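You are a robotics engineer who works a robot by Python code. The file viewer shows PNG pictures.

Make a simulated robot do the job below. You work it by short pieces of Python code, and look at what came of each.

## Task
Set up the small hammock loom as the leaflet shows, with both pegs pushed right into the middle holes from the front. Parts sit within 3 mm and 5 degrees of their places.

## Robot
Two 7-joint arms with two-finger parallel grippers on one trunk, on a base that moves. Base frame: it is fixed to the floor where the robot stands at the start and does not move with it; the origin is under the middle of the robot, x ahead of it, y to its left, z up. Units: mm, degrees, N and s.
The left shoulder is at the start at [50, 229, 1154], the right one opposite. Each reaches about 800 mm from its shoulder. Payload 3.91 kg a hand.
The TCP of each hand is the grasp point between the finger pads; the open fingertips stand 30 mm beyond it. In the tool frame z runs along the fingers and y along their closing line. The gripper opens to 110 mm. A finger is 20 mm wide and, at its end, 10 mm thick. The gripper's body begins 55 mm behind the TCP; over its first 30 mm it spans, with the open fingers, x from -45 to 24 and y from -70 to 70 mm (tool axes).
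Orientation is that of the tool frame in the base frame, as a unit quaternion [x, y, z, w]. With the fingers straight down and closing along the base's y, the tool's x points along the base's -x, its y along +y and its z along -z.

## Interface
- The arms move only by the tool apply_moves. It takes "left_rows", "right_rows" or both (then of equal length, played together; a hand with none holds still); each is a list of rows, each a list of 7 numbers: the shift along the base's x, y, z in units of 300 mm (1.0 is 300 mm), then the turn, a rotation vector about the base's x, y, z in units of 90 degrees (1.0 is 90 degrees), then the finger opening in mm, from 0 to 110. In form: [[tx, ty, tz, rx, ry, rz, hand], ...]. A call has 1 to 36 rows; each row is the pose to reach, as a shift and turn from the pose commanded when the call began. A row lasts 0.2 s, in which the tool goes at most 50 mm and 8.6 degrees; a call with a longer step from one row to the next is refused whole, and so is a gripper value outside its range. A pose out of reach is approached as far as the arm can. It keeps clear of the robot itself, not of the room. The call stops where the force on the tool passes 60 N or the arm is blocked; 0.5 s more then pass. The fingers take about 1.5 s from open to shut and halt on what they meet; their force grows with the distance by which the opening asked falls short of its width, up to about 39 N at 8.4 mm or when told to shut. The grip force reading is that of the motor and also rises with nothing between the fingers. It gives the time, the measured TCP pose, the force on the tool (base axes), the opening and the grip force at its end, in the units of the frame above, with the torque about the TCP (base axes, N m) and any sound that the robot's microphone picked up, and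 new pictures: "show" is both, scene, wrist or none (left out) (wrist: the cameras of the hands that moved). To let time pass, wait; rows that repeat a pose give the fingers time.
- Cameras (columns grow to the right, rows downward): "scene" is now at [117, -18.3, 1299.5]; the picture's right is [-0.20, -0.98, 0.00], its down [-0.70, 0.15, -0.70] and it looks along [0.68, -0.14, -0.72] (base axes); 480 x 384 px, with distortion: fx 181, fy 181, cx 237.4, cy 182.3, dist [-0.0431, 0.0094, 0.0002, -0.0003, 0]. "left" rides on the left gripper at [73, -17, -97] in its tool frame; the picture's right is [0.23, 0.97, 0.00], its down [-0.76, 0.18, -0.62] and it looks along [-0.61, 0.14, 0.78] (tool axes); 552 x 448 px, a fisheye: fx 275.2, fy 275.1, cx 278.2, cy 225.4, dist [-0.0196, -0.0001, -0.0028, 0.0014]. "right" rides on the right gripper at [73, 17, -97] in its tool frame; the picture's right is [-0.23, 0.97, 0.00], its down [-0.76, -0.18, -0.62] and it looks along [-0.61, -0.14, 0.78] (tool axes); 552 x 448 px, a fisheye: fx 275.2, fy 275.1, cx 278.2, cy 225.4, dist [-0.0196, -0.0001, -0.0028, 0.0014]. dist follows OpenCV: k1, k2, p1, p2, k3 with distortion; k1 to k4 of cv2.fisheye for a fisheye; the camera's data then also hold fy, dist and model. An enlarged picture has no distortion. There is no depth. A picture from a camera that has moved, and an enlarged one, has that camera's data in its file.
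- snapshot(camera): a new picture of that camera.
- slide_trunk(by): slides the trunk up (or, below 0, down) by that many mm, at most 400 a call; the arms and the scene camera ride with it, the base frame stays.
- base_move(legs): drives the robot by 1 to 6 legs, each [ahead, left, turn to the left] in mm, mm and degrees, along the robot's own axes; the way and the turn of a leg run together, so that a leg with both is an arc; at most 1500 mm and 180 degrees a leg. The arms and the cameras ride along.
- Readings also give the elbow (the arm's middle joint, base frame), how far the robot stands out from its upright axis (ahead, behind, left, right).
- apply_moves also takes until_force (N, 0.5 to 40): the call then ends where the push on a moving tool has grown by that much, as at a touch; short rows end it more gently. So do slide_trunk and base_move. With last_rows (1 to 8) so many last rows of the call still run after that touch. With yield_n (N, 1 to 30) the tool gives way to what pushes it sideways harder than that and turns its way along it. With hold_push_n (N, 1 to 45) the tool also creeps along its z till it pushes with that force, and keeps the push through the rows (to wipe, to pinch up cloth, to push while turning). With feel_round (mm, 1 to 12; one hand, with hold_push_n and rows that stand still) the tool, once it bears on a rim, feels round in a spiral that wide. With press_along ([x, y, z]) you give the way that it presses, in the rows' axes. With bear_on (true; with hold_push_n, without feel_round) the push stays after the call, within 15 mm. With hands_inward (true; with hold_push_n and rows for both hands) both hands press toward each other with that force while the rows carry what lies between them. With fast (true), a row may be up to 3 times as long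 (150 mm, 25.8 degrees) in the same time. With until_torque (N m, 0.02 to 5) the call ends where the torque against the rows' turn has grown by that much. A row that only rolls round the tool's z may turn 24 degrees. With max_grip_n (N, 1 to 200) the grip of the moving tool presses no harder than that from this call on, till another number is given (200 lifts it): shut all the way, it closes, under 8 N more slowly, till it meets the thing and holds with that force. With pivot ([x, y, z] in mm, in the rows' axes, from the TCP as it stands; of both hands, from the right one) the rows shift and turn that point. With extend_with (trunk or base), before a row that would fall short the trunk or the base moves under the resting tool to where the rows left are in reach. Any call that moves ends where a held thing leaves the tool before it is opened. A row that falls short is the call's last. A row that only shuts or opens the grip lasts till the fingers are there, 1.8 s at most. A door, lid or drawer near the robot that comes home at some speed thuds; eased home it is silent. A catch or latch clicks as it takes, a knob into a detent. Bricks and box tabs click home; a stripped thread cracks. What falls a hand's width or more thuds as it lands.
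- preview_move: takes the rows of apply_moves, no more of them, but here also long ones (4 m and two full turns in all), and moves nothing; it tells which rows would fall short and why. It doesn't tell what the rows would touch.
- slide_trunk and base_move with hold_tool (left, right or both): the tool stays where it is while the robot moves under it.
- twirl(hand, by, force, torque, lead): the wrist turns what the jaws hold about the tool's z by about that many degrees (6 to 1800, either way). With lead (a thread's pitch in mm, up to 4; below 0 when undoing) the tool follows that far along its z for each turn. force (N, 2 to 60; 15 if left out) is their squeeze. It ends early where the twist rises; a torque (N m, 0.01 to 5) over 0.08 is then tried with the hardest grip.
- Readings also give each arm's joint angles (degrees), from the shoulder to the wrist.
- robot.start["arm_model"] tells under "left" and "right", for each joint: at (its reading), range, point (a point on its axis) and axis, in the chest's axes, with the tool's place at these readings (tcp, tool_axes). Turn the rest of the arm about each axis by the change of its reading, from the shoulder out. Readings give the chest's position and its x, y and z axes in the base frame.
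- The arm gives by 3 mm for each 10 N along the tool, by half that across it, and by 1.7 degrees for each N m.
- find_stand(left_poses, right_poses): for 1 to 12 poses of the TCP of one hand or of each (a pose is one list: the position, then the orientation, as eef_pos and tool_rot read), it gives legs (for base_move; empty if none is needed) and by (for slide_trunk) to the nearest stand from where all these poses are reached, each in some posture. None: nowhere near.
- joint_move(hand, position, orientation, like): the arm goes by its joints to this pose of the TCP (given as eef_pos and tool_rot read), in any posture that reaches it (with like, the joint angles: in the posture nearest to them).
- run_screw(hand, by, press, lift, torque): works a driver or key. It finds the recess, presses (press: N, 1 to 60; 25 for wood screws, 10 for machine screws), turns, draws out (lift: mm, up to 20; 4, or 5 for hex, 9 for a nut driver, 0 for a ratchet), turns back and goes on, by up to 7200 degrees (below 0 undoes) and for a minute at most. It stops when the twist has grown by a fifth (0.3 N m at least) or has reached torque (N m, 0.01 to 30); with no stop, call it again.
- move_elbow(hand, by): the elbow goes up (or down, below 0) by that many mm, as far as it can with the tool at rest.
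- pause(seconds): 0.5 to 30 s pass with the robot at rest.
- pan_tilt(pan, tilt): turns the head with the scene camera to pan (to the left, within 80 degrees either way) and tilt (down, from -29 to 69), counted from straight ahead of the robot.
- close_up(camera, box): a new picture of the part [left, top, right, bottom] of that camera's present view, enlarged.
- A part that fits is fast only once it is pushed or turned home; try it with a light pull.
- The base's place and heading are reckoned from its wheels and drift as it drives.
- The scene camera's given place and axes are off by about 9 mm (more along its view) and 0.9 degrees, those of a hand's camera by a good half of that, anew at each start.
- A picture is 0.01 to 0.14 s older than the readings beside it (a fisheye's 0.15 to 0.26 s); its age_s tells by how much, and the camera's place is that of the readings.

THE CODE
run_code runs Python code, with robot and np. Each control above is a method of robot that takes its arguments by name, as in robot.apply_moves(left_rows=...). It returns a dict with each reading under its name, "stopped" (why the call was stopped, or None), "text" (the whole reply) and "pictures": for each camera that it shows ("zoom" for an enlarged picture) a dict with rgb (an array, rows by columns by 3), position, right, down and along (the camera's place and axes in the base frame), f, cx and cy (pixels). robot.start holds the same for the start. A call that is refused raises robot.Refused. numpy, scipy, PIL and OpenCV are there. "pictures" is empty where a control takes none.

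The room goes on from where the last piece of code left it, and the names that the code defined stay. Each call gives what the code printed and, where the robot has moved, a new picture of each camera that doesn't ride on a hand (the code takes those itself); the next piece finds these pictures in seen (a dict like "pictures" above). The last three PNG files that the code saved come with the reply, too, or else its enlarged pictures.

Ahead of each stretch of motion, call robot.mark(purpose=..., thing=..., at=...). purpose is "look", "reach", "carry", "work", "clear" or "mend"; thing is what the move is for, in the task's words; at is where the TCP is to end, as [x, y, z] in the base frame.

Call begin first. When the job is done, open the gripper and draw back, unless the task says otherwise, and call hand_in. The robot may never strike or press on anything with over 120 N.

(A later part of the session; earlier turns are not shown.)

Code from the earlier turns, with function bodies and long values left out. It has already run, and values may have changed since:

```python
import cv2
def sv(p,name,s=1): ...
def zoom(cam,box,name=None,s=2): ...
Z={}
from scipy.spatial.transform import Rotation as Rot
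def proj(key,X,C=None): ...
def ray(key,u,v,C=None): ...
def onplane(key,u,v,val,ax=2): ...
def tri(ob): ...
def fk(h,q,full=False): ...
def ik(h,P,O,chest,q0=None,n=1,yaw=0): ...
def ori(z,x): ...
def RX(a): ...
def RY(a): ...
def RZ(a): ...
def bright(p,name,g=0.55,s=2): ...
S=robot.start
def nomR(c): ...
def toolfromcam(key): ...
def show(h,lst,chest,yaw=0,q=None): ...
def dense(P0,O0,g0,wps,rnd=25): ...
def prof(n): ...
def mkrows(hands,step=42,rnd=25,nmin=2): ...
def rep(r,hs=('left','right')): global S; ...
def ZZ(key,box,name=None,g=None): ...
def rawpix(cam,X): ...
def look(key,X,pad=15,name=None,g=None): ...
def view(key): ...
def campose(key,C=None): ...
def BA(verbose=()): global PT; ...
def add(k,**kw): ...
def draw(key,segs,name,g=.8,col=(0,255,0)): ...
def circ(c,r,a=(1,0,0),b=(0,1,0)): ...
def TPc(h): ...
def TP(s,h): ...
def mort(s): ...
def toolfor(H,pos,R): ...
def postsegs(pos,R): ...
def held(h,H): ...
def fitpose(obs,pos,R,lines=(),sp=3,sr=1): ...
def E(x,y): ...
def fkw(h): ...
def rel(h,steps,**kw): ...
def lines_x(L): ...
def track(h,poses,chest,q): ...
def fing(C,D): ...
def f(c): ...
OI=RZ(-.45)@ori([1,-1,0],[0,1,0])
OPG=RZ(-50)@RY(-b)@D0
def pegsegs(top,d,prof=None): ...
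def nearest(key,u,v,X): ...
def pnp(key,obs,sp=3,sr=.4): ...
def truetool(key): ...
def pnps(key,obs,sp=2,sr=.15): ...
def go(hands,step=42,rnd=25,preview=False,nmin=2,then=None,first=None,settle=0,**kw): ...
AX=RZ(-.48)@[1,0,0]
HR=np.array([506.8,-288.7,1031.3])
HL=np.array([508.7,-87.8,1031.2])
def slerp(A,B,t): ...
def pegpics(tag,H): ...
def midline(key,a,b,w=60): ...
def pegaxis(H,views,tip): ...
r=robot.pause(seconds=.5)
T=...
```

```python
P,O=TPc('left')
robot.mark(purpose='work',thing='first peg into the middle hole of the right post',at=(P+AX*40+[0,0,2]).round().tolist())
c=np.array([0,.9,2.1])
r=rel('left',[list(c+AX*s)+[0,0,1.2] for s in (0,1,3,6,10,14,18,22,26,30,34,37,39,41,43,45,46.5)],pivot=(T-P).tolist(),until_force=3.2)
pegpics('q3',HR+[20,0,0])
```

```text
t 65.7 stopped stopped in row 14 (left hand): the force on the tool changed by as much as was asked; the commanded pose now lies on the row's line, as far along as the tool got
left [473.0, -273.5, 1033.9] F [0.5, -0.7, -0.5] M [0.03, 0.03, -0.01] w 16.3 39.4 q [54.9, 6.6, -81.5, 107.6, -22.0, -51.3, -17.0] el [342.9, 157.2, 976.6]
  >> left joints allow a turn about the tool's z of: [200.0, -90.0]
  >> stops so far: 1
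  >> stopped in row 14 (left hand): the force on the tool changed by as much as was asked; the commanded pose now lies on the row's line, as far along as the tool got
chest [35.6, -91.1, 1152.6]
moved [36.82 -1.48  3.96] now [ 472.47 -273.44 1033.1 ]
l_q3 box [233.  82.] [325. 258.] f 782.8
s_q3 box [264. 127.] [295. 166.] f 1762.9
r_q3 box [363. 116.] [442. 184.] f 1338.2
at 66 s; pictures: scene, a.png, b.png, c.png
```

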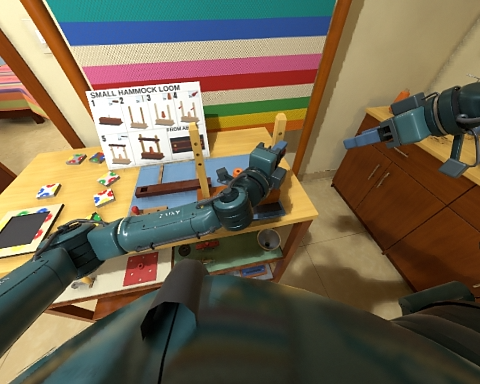

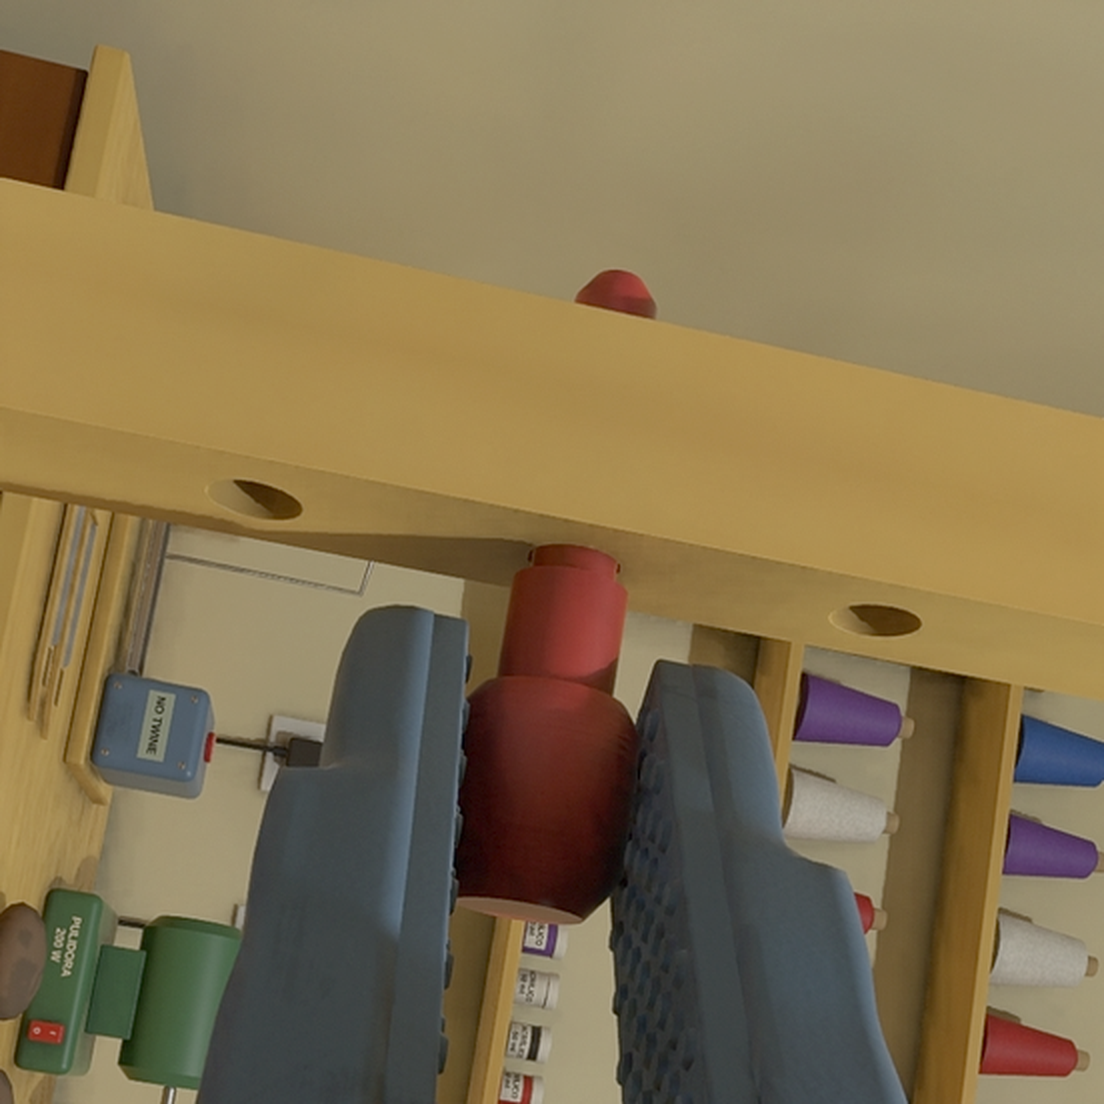

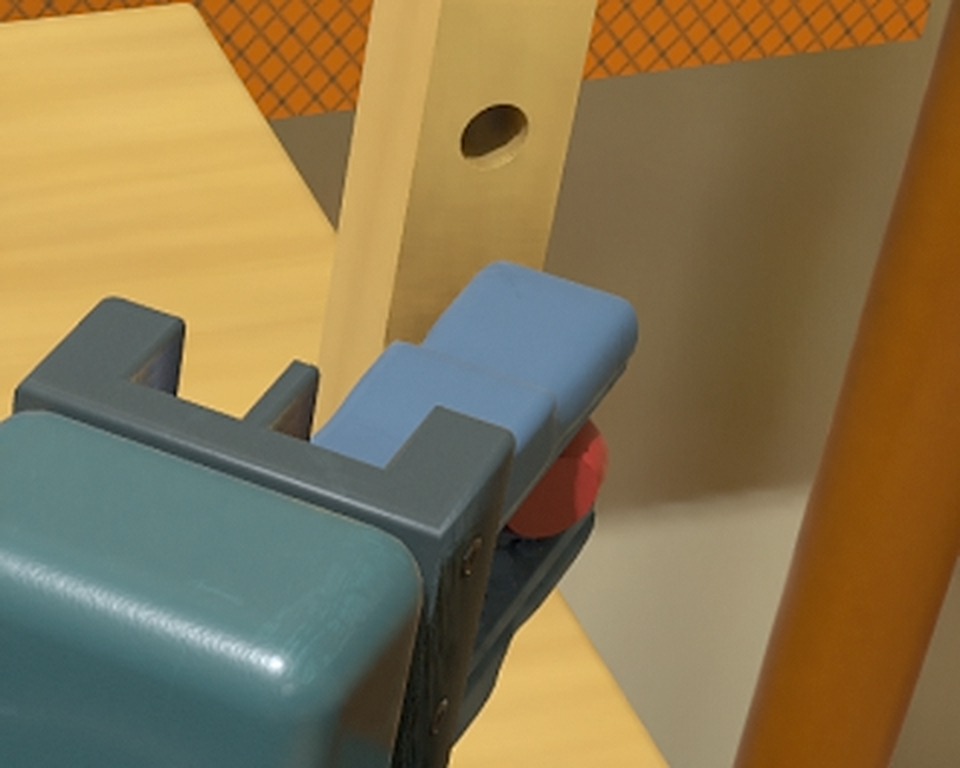

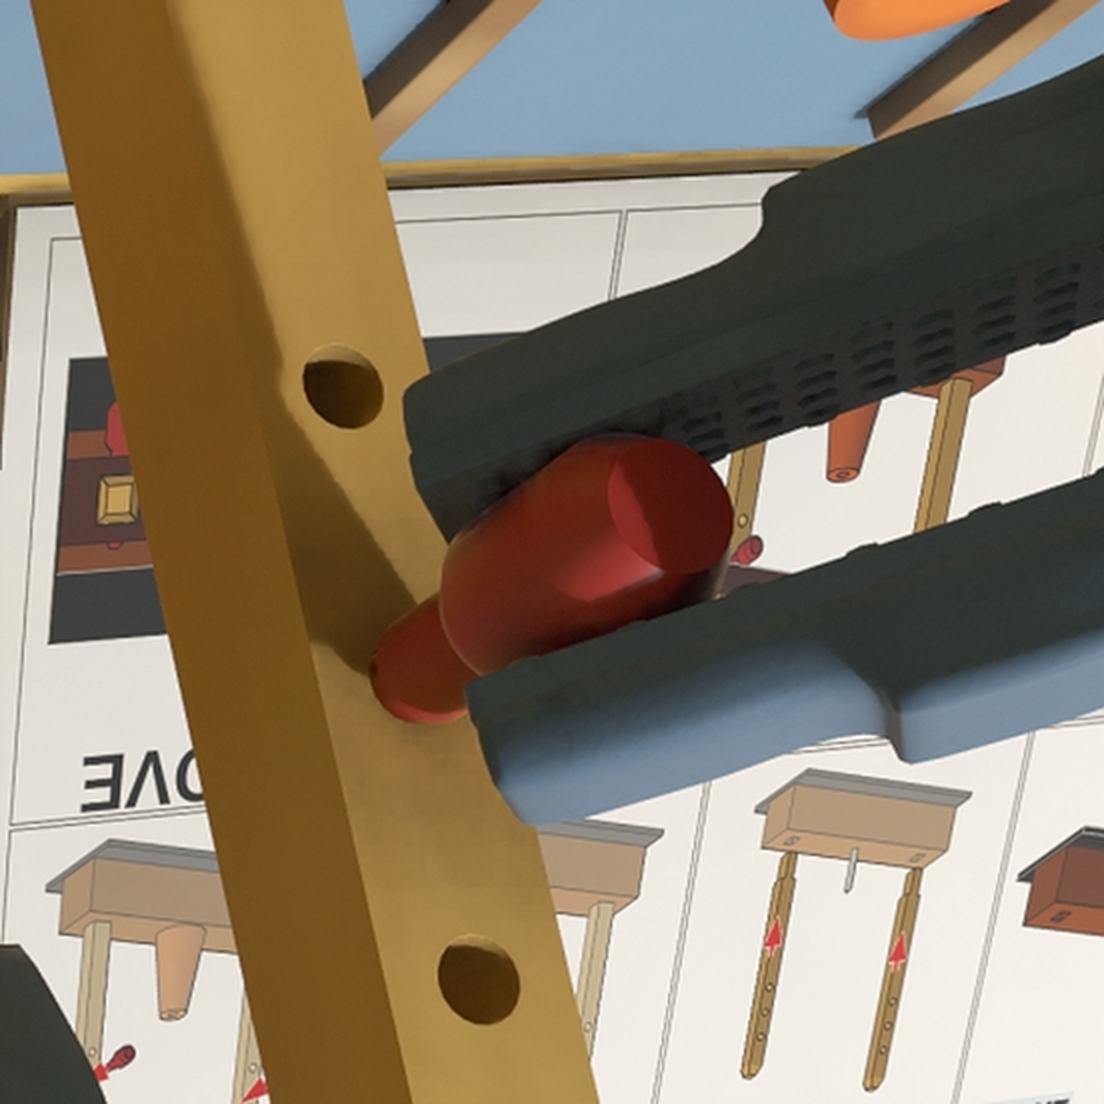

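```python
print(tri([('s_q3',494,136),('r_q3',479,979)])-tri([('s_q2',436,74),('r_q2',342,1014)]))
print('head',onplane('r_q3',670,505,-288.7,1)-onplane('r_q2',805,381,-288.2,1))
m=mort('R'); look('r_q4',[m+[x,y,z] for x in(-60,30) for y in(-30,30) for z in (-60,10)],4,'a.png',.8)
look('s_q4',[m+[x,y,z] for x in(-60,30) for y in(-30,30) for z in (-60,10)],4,'b.png',.8)
print(proj('r_q4',PT['B_fr']),proj('s_q4',PT['B_fr']))
```

```text
[ 1.99 -0.63  1.34]
head [36.27 -0.5   3.18]
r_q4 box [310.   0.] [401.  71.] f 930.7
s_q4 box [252. 172.] [290. 218.] f 1503.8
[361.45 573.72] [638.4  327.06]
at 66 s; pictures: a.png, b.png
```

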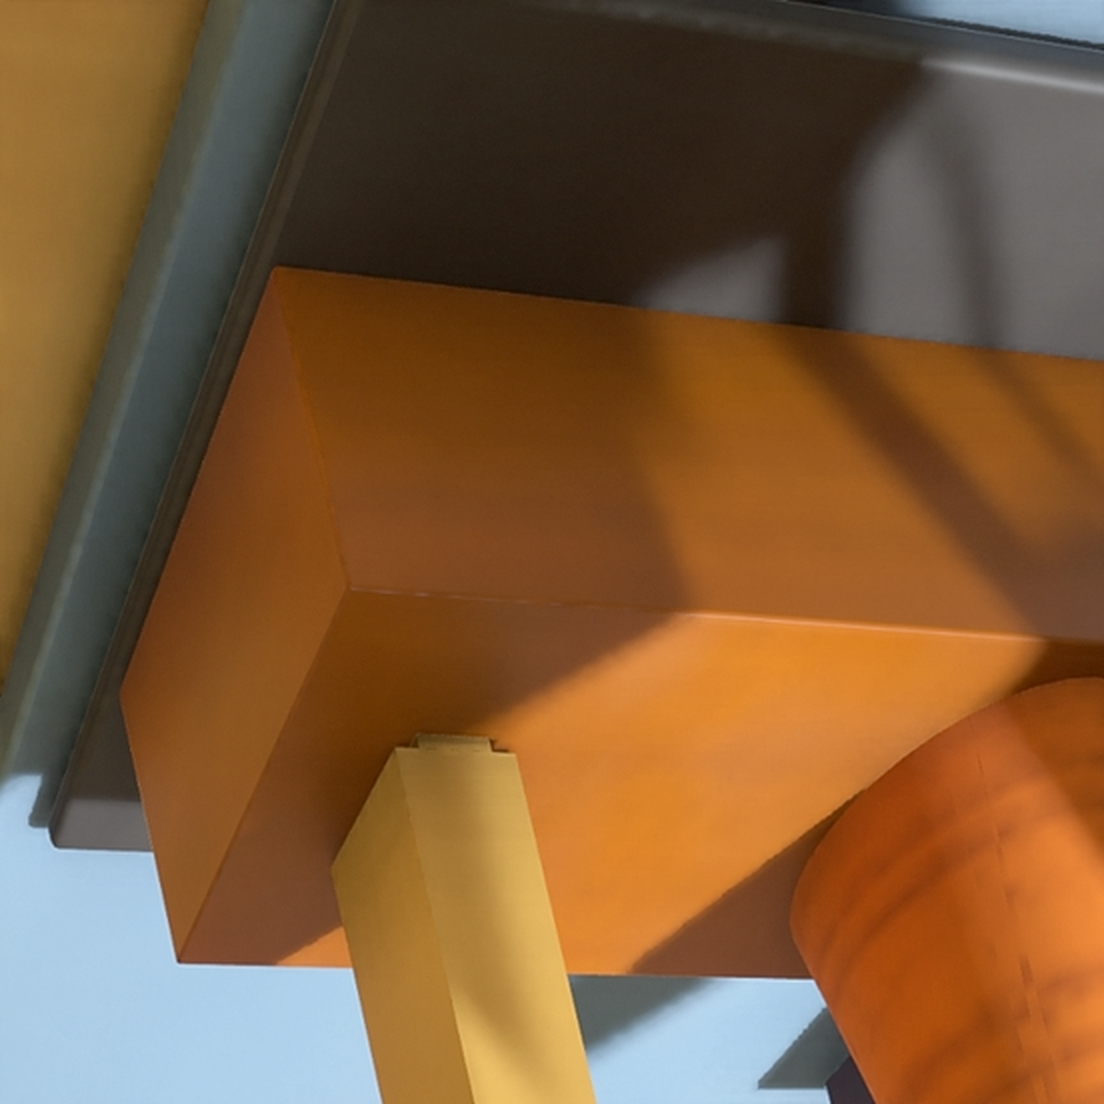

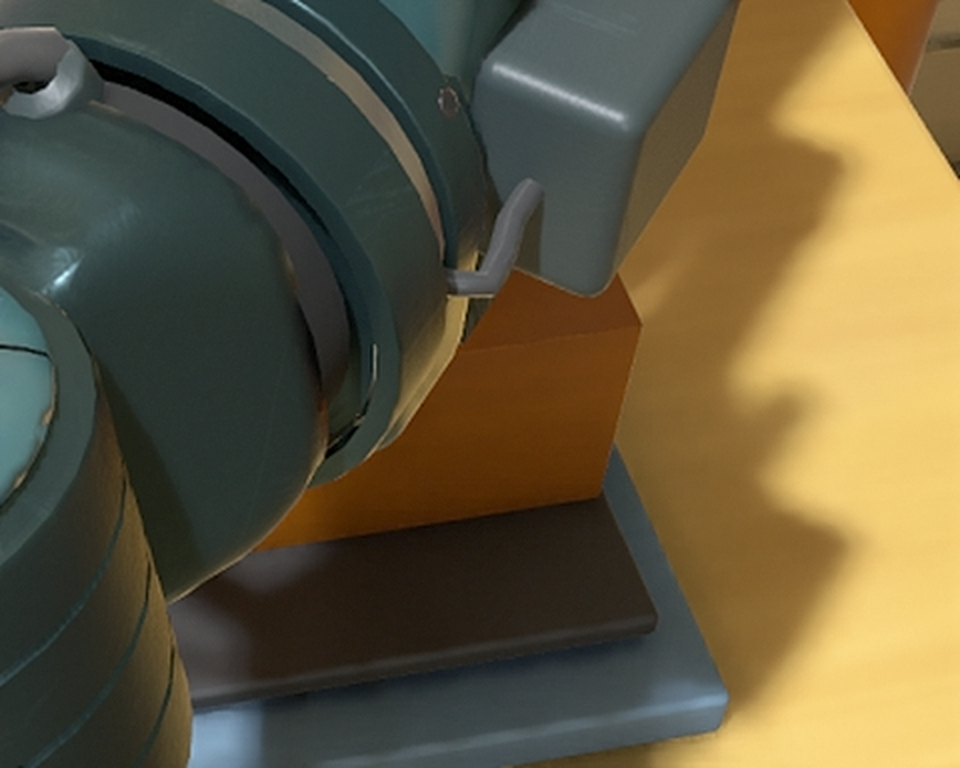

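```python
c=np.array([0,.5,-1.8])
r=rel('left',[list(c+AX*s) for s in (0,.5,1.5,2.5,3.5,4.5,5.5,6.5,7.5,8.5,9,9)],until_force=4.5)
pegpics('q5',HR+[20,0,0])
```

```text
t 68.3 stopped None
left [478.2, -273.2, 1032.6] F [-2.7, -0.5, 0.8] M [-0.01, -0.02, -0.05] w 16.3 38.8 q [55.1, 6.9, -81.2, 106.6, -21.7, -49.9, -16.8] el [343.6, 155.2, 977.3]
  >> left joints allow a turn about the tool's z of: [200.0, -90.0]
  >> stops so far: 1
chest [35.1, -91.0, 1152.5]
moved [ 4.64  0.96 -1.19] now [ 477.11 -272.48 1031.92]
l_q5 box [234.  90.] [326. 268.] f 784.4
s_q5 box [264. 127.] [295. 166.] f 1762.9
r_q5 box [363. 116.] [442. 184.] f 1338.2
at 68 s; pictures: scene, a.png, b.png, c.png
```

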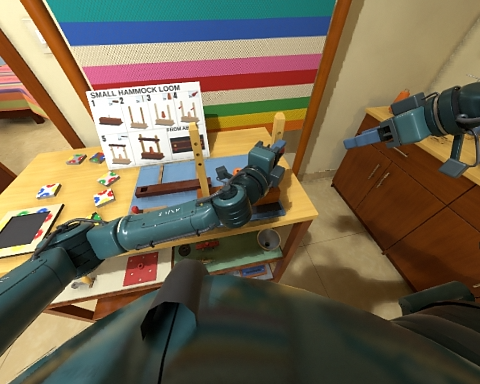

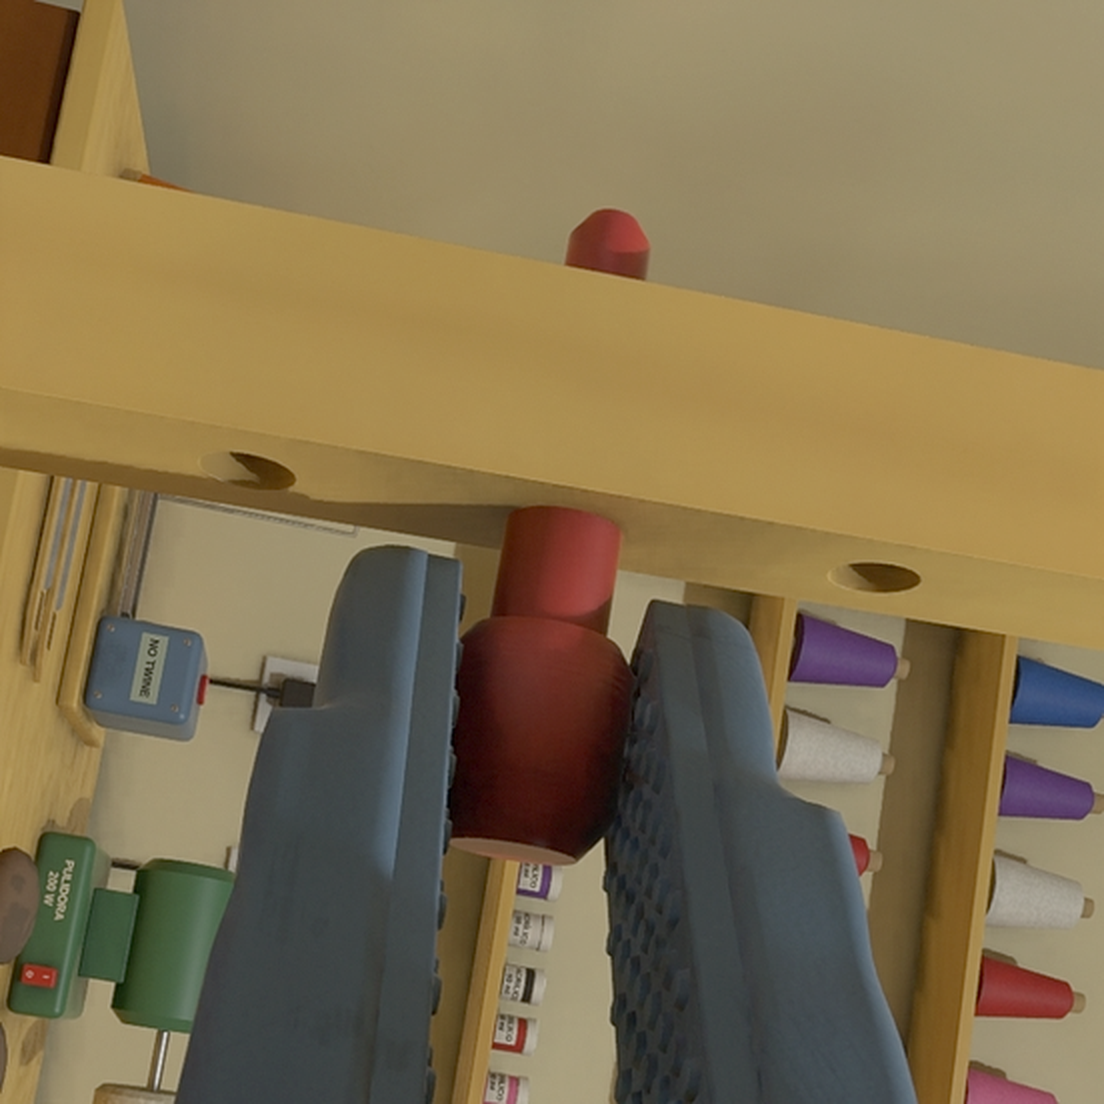

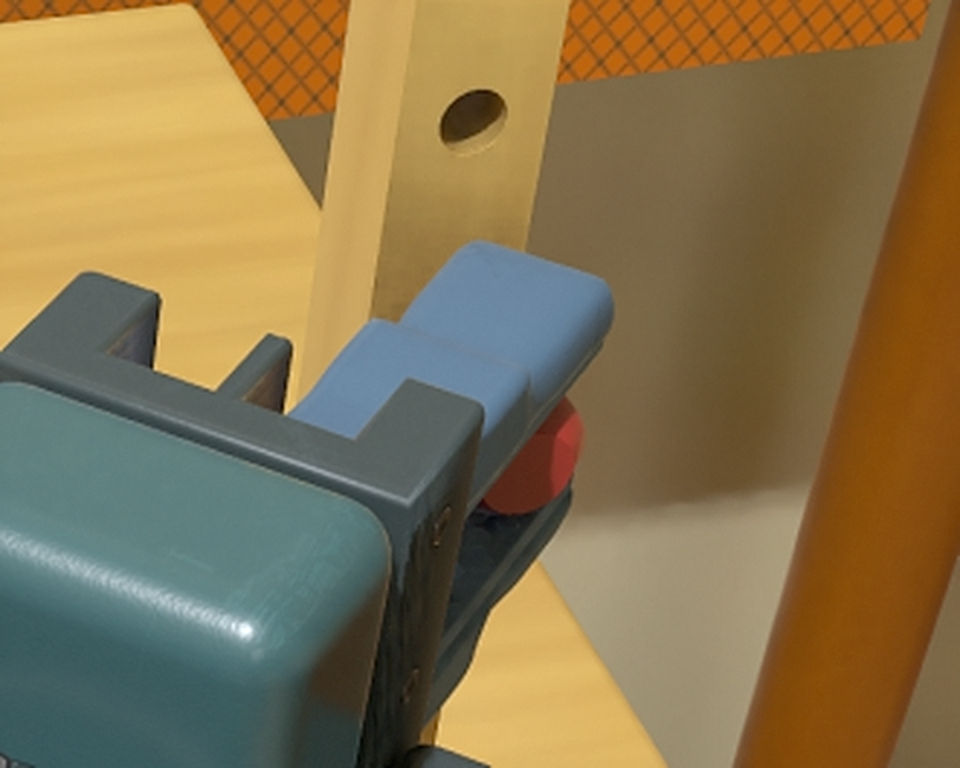

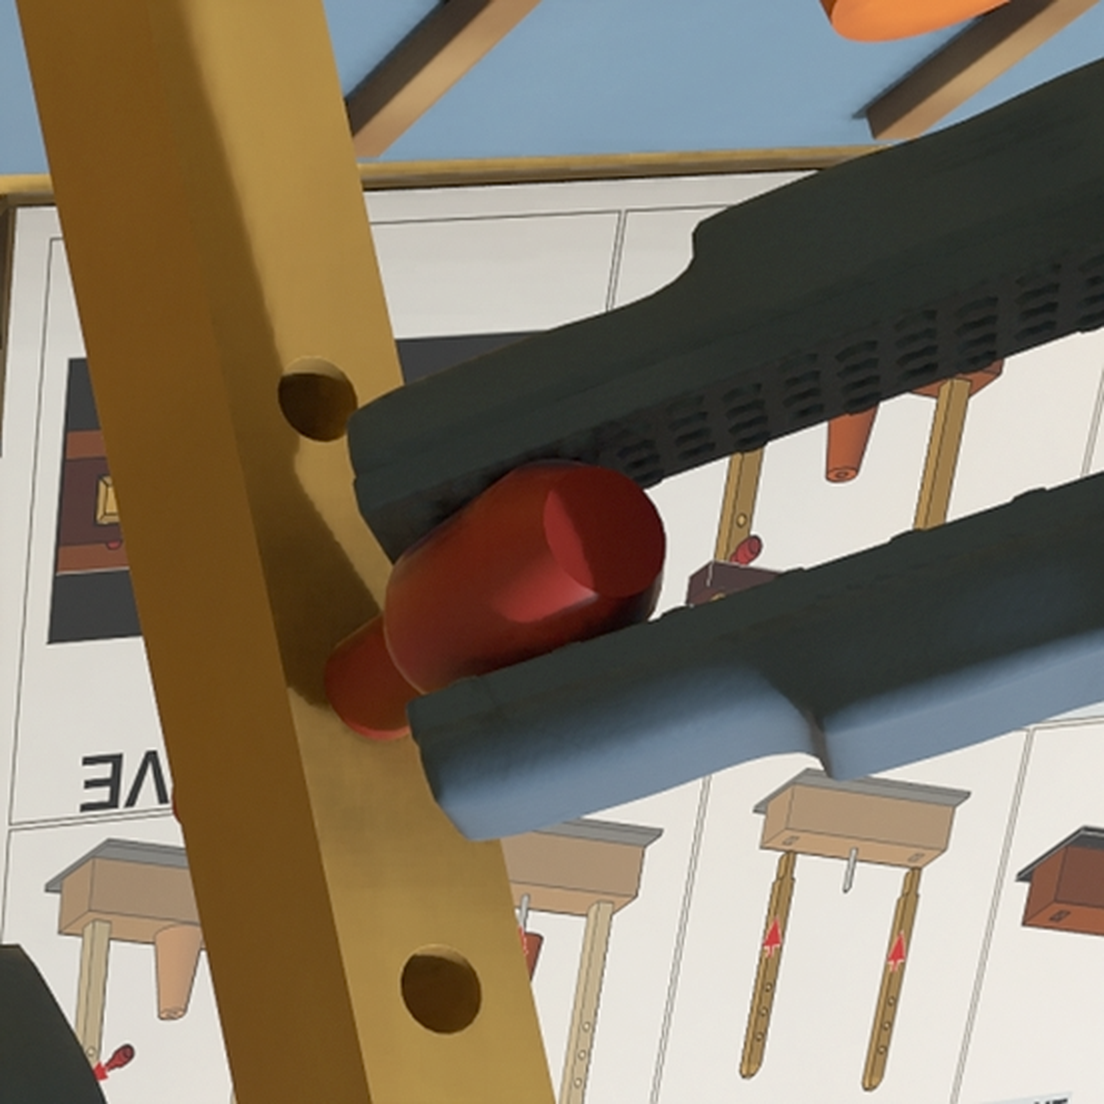

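```python
print(tri([('s_q5',474,122),('r_q5',441,989)])-tri([('s_q2',436,74),('r_q2',342,1014)]))
P,O=TPc('left')
robot.mark(purpose='clear',thing='first peg',at=(P+[-55,20,0]).round().tolist())
r=rel('left',[[-3,0,0],[-5,0,0],[-5,0,0,0,0,0,34],[-15,3,0],[-35,10,0],[-55,20,0]])
look('s_q6',[HR+[x,y,z] for x in (-45,40) for y in (-12,12) for z in (-15,15)],4,'b.png',.8)
GPG=PT['pegL']+[0,0,-11]-20*OPG[:,2]
robot.mark(purpose='reach',thing='second peg',at=GPG.round().tolist())
r=go({'left':[([410,-80,1010],slerp(OI,OPG,.35),34),(GPG-35*OPG[:,2]+[0,0,30],OPG,34),(GPG,OPG,34)]},rnd=14,settle=1)
ZZ('l_n4',[190,60,400,260],'a.png',.6)
look('s_n4',[PT[k] for k in ('K_fl','K_fr','K_bl','K_br','pegL','pegR','K0_fl','K0_fr')],8,'c.png',.7)
```

```text
[ 7.15 -0.3   0.53]
t 70.3 stopped None
left [425.0, -254.4, 1030.2] F [0.3, -1.0, 0.2] M [0.03, 0.03, -0.02] w 34.2 0.1 q [50.8, 9.3, -83.6, 117.7, -25.0, -58.0, -19.3] el [326.9, 168.7, 960.6]
  >> left joints allow a turn about the tool's z of: [210.0, -100.0]
  >> stops so far: 1
chest [35.6, -91.1, 1152.5]
moved [-53.59  18.67  -2.35] now [ 423.52 -253.81 1029.57]
s_q6 box [264. 127.] [295. 166.] f 1762.9
19 rows left hand would fall short: row 7 (row 7: joint 4 at its end (1 is at the shoulder); short by 20.0 mm and 5.0 degrees; another posture of the arm reaches the last pose; with extend_with the robot looks for a place from which the rows are in reach)
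s_n4 box [120. 197.] [177. 233.] f 1472.4
at 70 s; pictures: scene, b.png, a.png, c.png
```

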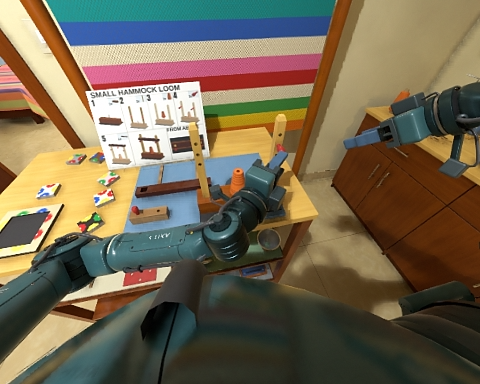

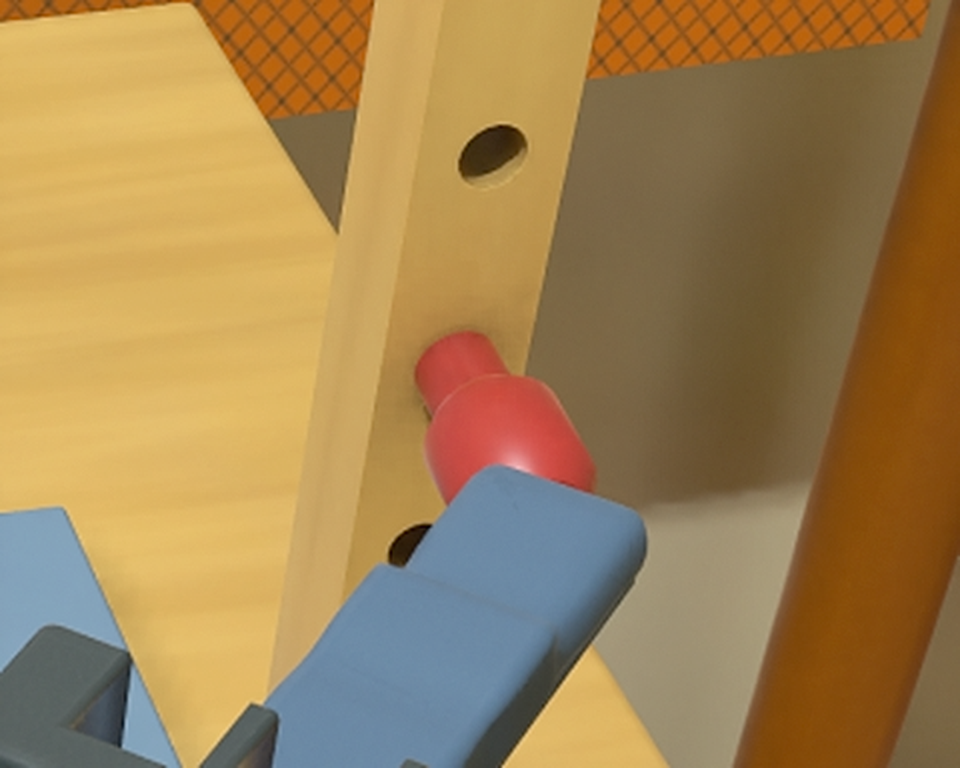

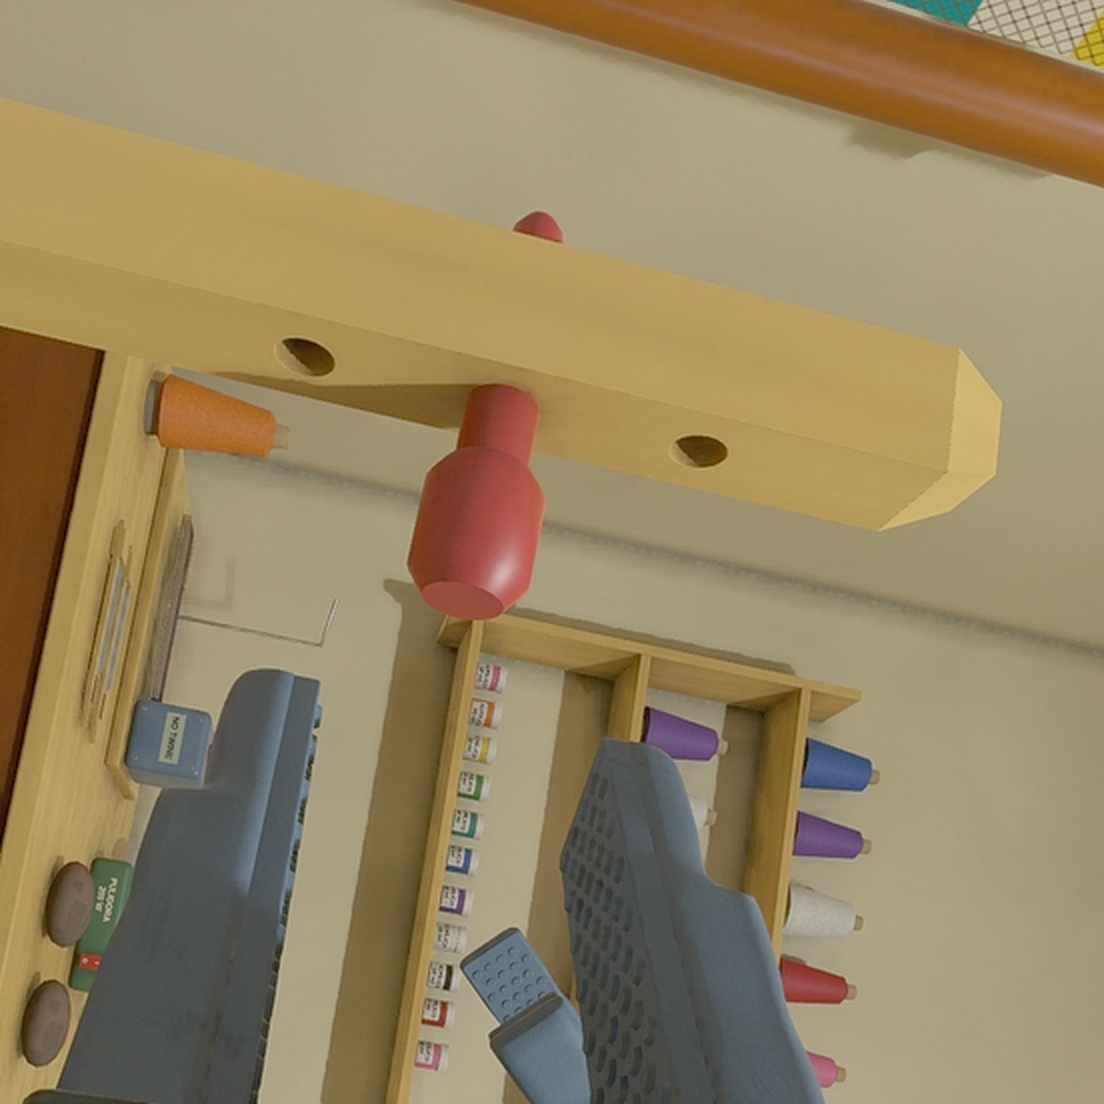

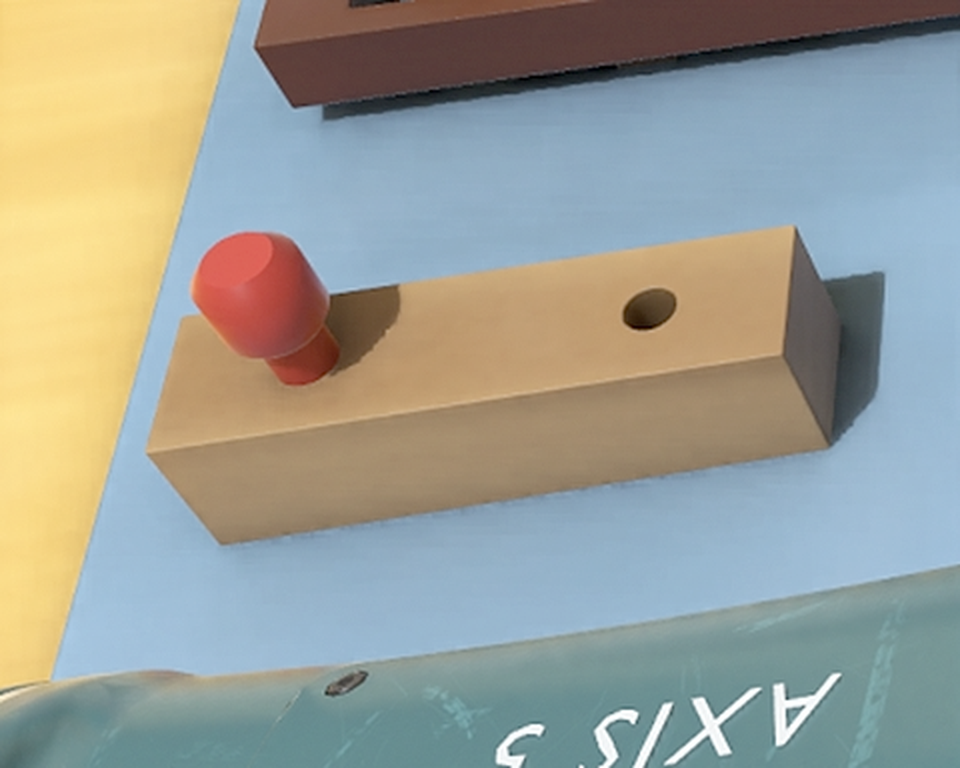

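```python
r=go({'left':[([445,-90,975],slerp(OI,OPG,.4),34),(GPG-35*OPG[:,2]+[0,0,30],OPG,34),(GPG,OPG,34)]},rnd=14,settle=2)
ZZ('l_n4',[190,60,400,260],'a.png',.6)
look('s_n4',[PT[k] for k in ('K_fl','K_fr','K_bl','K_br','pegL','pegR','K0_fl','K0_fr')],8,'c.png',.7)
```

```text
t 74.5 stopped None
left [501.8, 133.2, 880.0] F [0.3, -0.1, -0.3] M [0.01, -0.03, -0.01] w 34.2 0.1 q [42.9, 68.4, -61.3, 113.2, 78.1, -37.5, -12.9] el [180.8, 417.7, 1062.5]
  >> left_mean force: [-0.12, -0.09, 0.39]
  >> right_mean force: [0.03, -0.21, -0.03]
  >> left joints allow a turn about the tool's z of: [160.0, -190.0]
  >> stops so far: 1
chest [35.5, -91.0, 1152.7]
 err left [-0.63  0.12  2.46] [0.2  0.06 0.17] cam-tcp [499.91 133.57 879.45]
s_n4 box [120. 197.] [177. 233.] f 1472.4
at 75 s; pictures: scene, a.png, c.png
```

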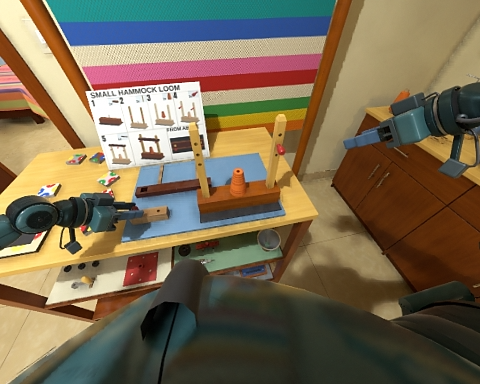

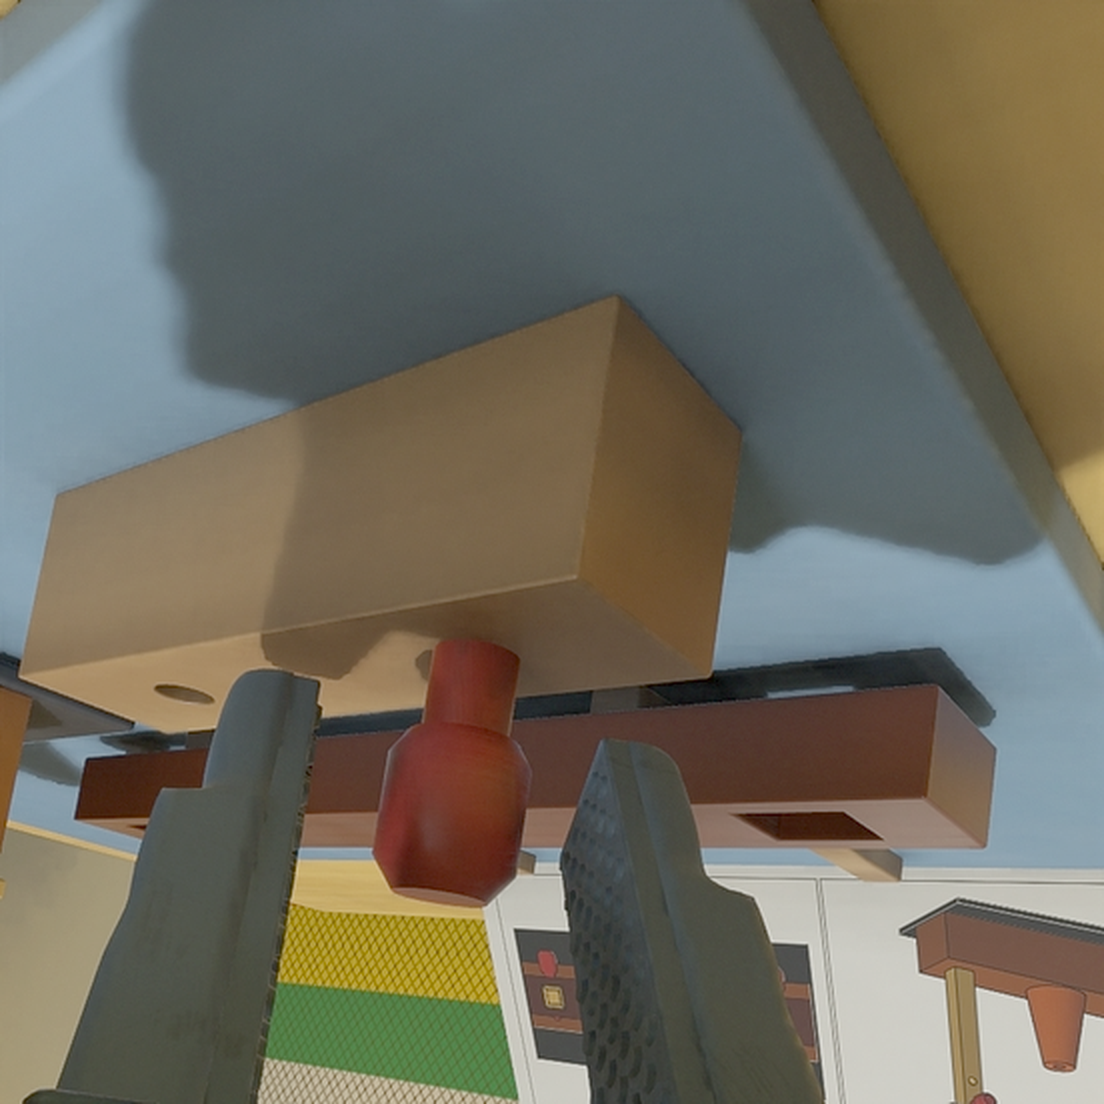

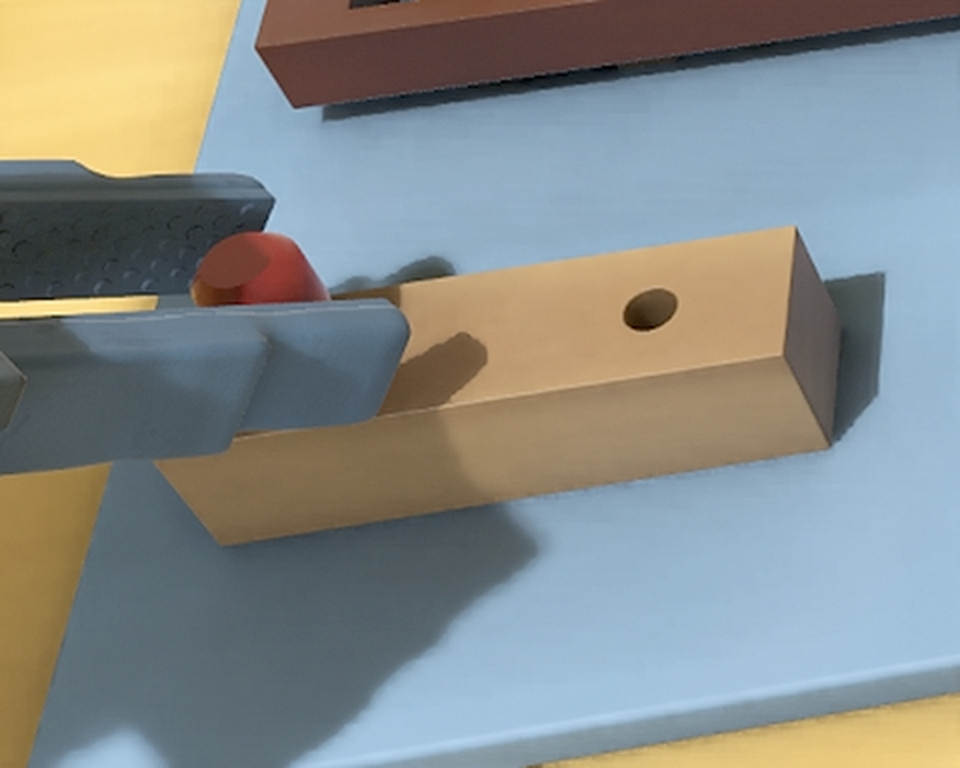

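```python
r=rel('left',[[.5,.4,-1.5,0,0,0,26],[.5,.4,-1.5,0,0,0,0]])
P,O=TPc('left'); topT=O.T@(PT['pegL']-P); topT[1]=0; print(topT)
Pt=HL-AX*(63+7)-OI@topT
plan={'left':[(P+[0,0,72],O,0),([450,10,1000],slerp(O,OI,.6),0),(Pt+[-8,5,-2],OI,0),(Pt,OI,0)]}
rows=mkrows(plan,rnd=14); tipT=topT+O.T@[0,0,-63]
print([(P+np.array(a[:3])*300+Rot.from_rotvec(np.array(a[3:6])*90,degrees=True).as_matrix()@O@tipT).round(0).tolist() for a in rows['left_rows']])
if 15<S['left_width']<19:
    robot.mark(purpose='carry',thing='second peg to the middle hole of the left post',at=(Pt+AX*38).round().tolist())
    r=go(plan,rnd=14,settle=3)
    if r: pegpics('u1',HL)
```

```text
t 75.2 stopped None
left [501.5, 134.8, 878.1] F [0.6, 0.2, 1.2] M [0.0, 0.0, -0.03] w 16.4 38.8 q [42.7, 68.3, -61.4, 112.9, 78.2, -37.2, -13.3] el [180.1, 421.9, 1061.8]
  >> left joints allow a turn about the tool's z of: [160.0, -190.0]
  >> stops so far: 1
chest [37.1, -92.8, 1152.3]
moved [ 1.2   1.38 -0.89] now [501.11 134.95 878.56]
[-7.24  0.   13.87]
[[511.0, 124.0, 825.0], [511.0, 124.0, 852.0], [511.0, 120.0, 883.0], [512.0, 107.0, 892.0], [512.0, 93.0, 900.0], [513.0, 79.0, 909.0], [513.0, 65.0, 919.0], [512.0, 50.0, 930.0], [512.0, 34.0, 941.0], [510.0, 19.0, 952.0], [508.0, 3.0, 965.0], [507.0, -13.0, 976.0], [505.0, -29.0, 989.0], [503.0, -45.0, 1001.0], [499.0, -61.0, 1013.0], [496.0, -74.0, 1023.0], [498.0, -83.0, 1028.0], [502.0, -88.0, 1031.0]]
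t 79.5 stopped None
left [436.3, -73.1, 1030.7] F [-0.2, -0.5, 0.2] M [-0.01, 0.01, 0.01] w 16.4 38.7 q [39.4, 47.0, -68.0, 137.3, -19.4, -36.1, -19.2] el [235.7, 350.3, 988.1]
  >> left_mean force: [0.14, -0.18, 0.01]
  >> right_mean force: [0.05, 0.34, 0.53]
  >> left joints allow a turn about the tool's z of: [220.0, -210.0]
  >> stops so far: 1
chest [37.1, -92.8, 1152.5]
 err left [ 1.11 -0.81 -1.55] [0.09 0.21 0.03] cam-tcp [ 435.24  -73.06 1029.65]
l_u1 box [245.  57.] [335. 225.] f 765.5
s_u1 box [188. 140.] [210. 183.] f 1606.2
r_u1 box [475. 126.] [538. 175.] f 819.2
at 80 s; pictures: scene, a.png, b.png, c.png
```

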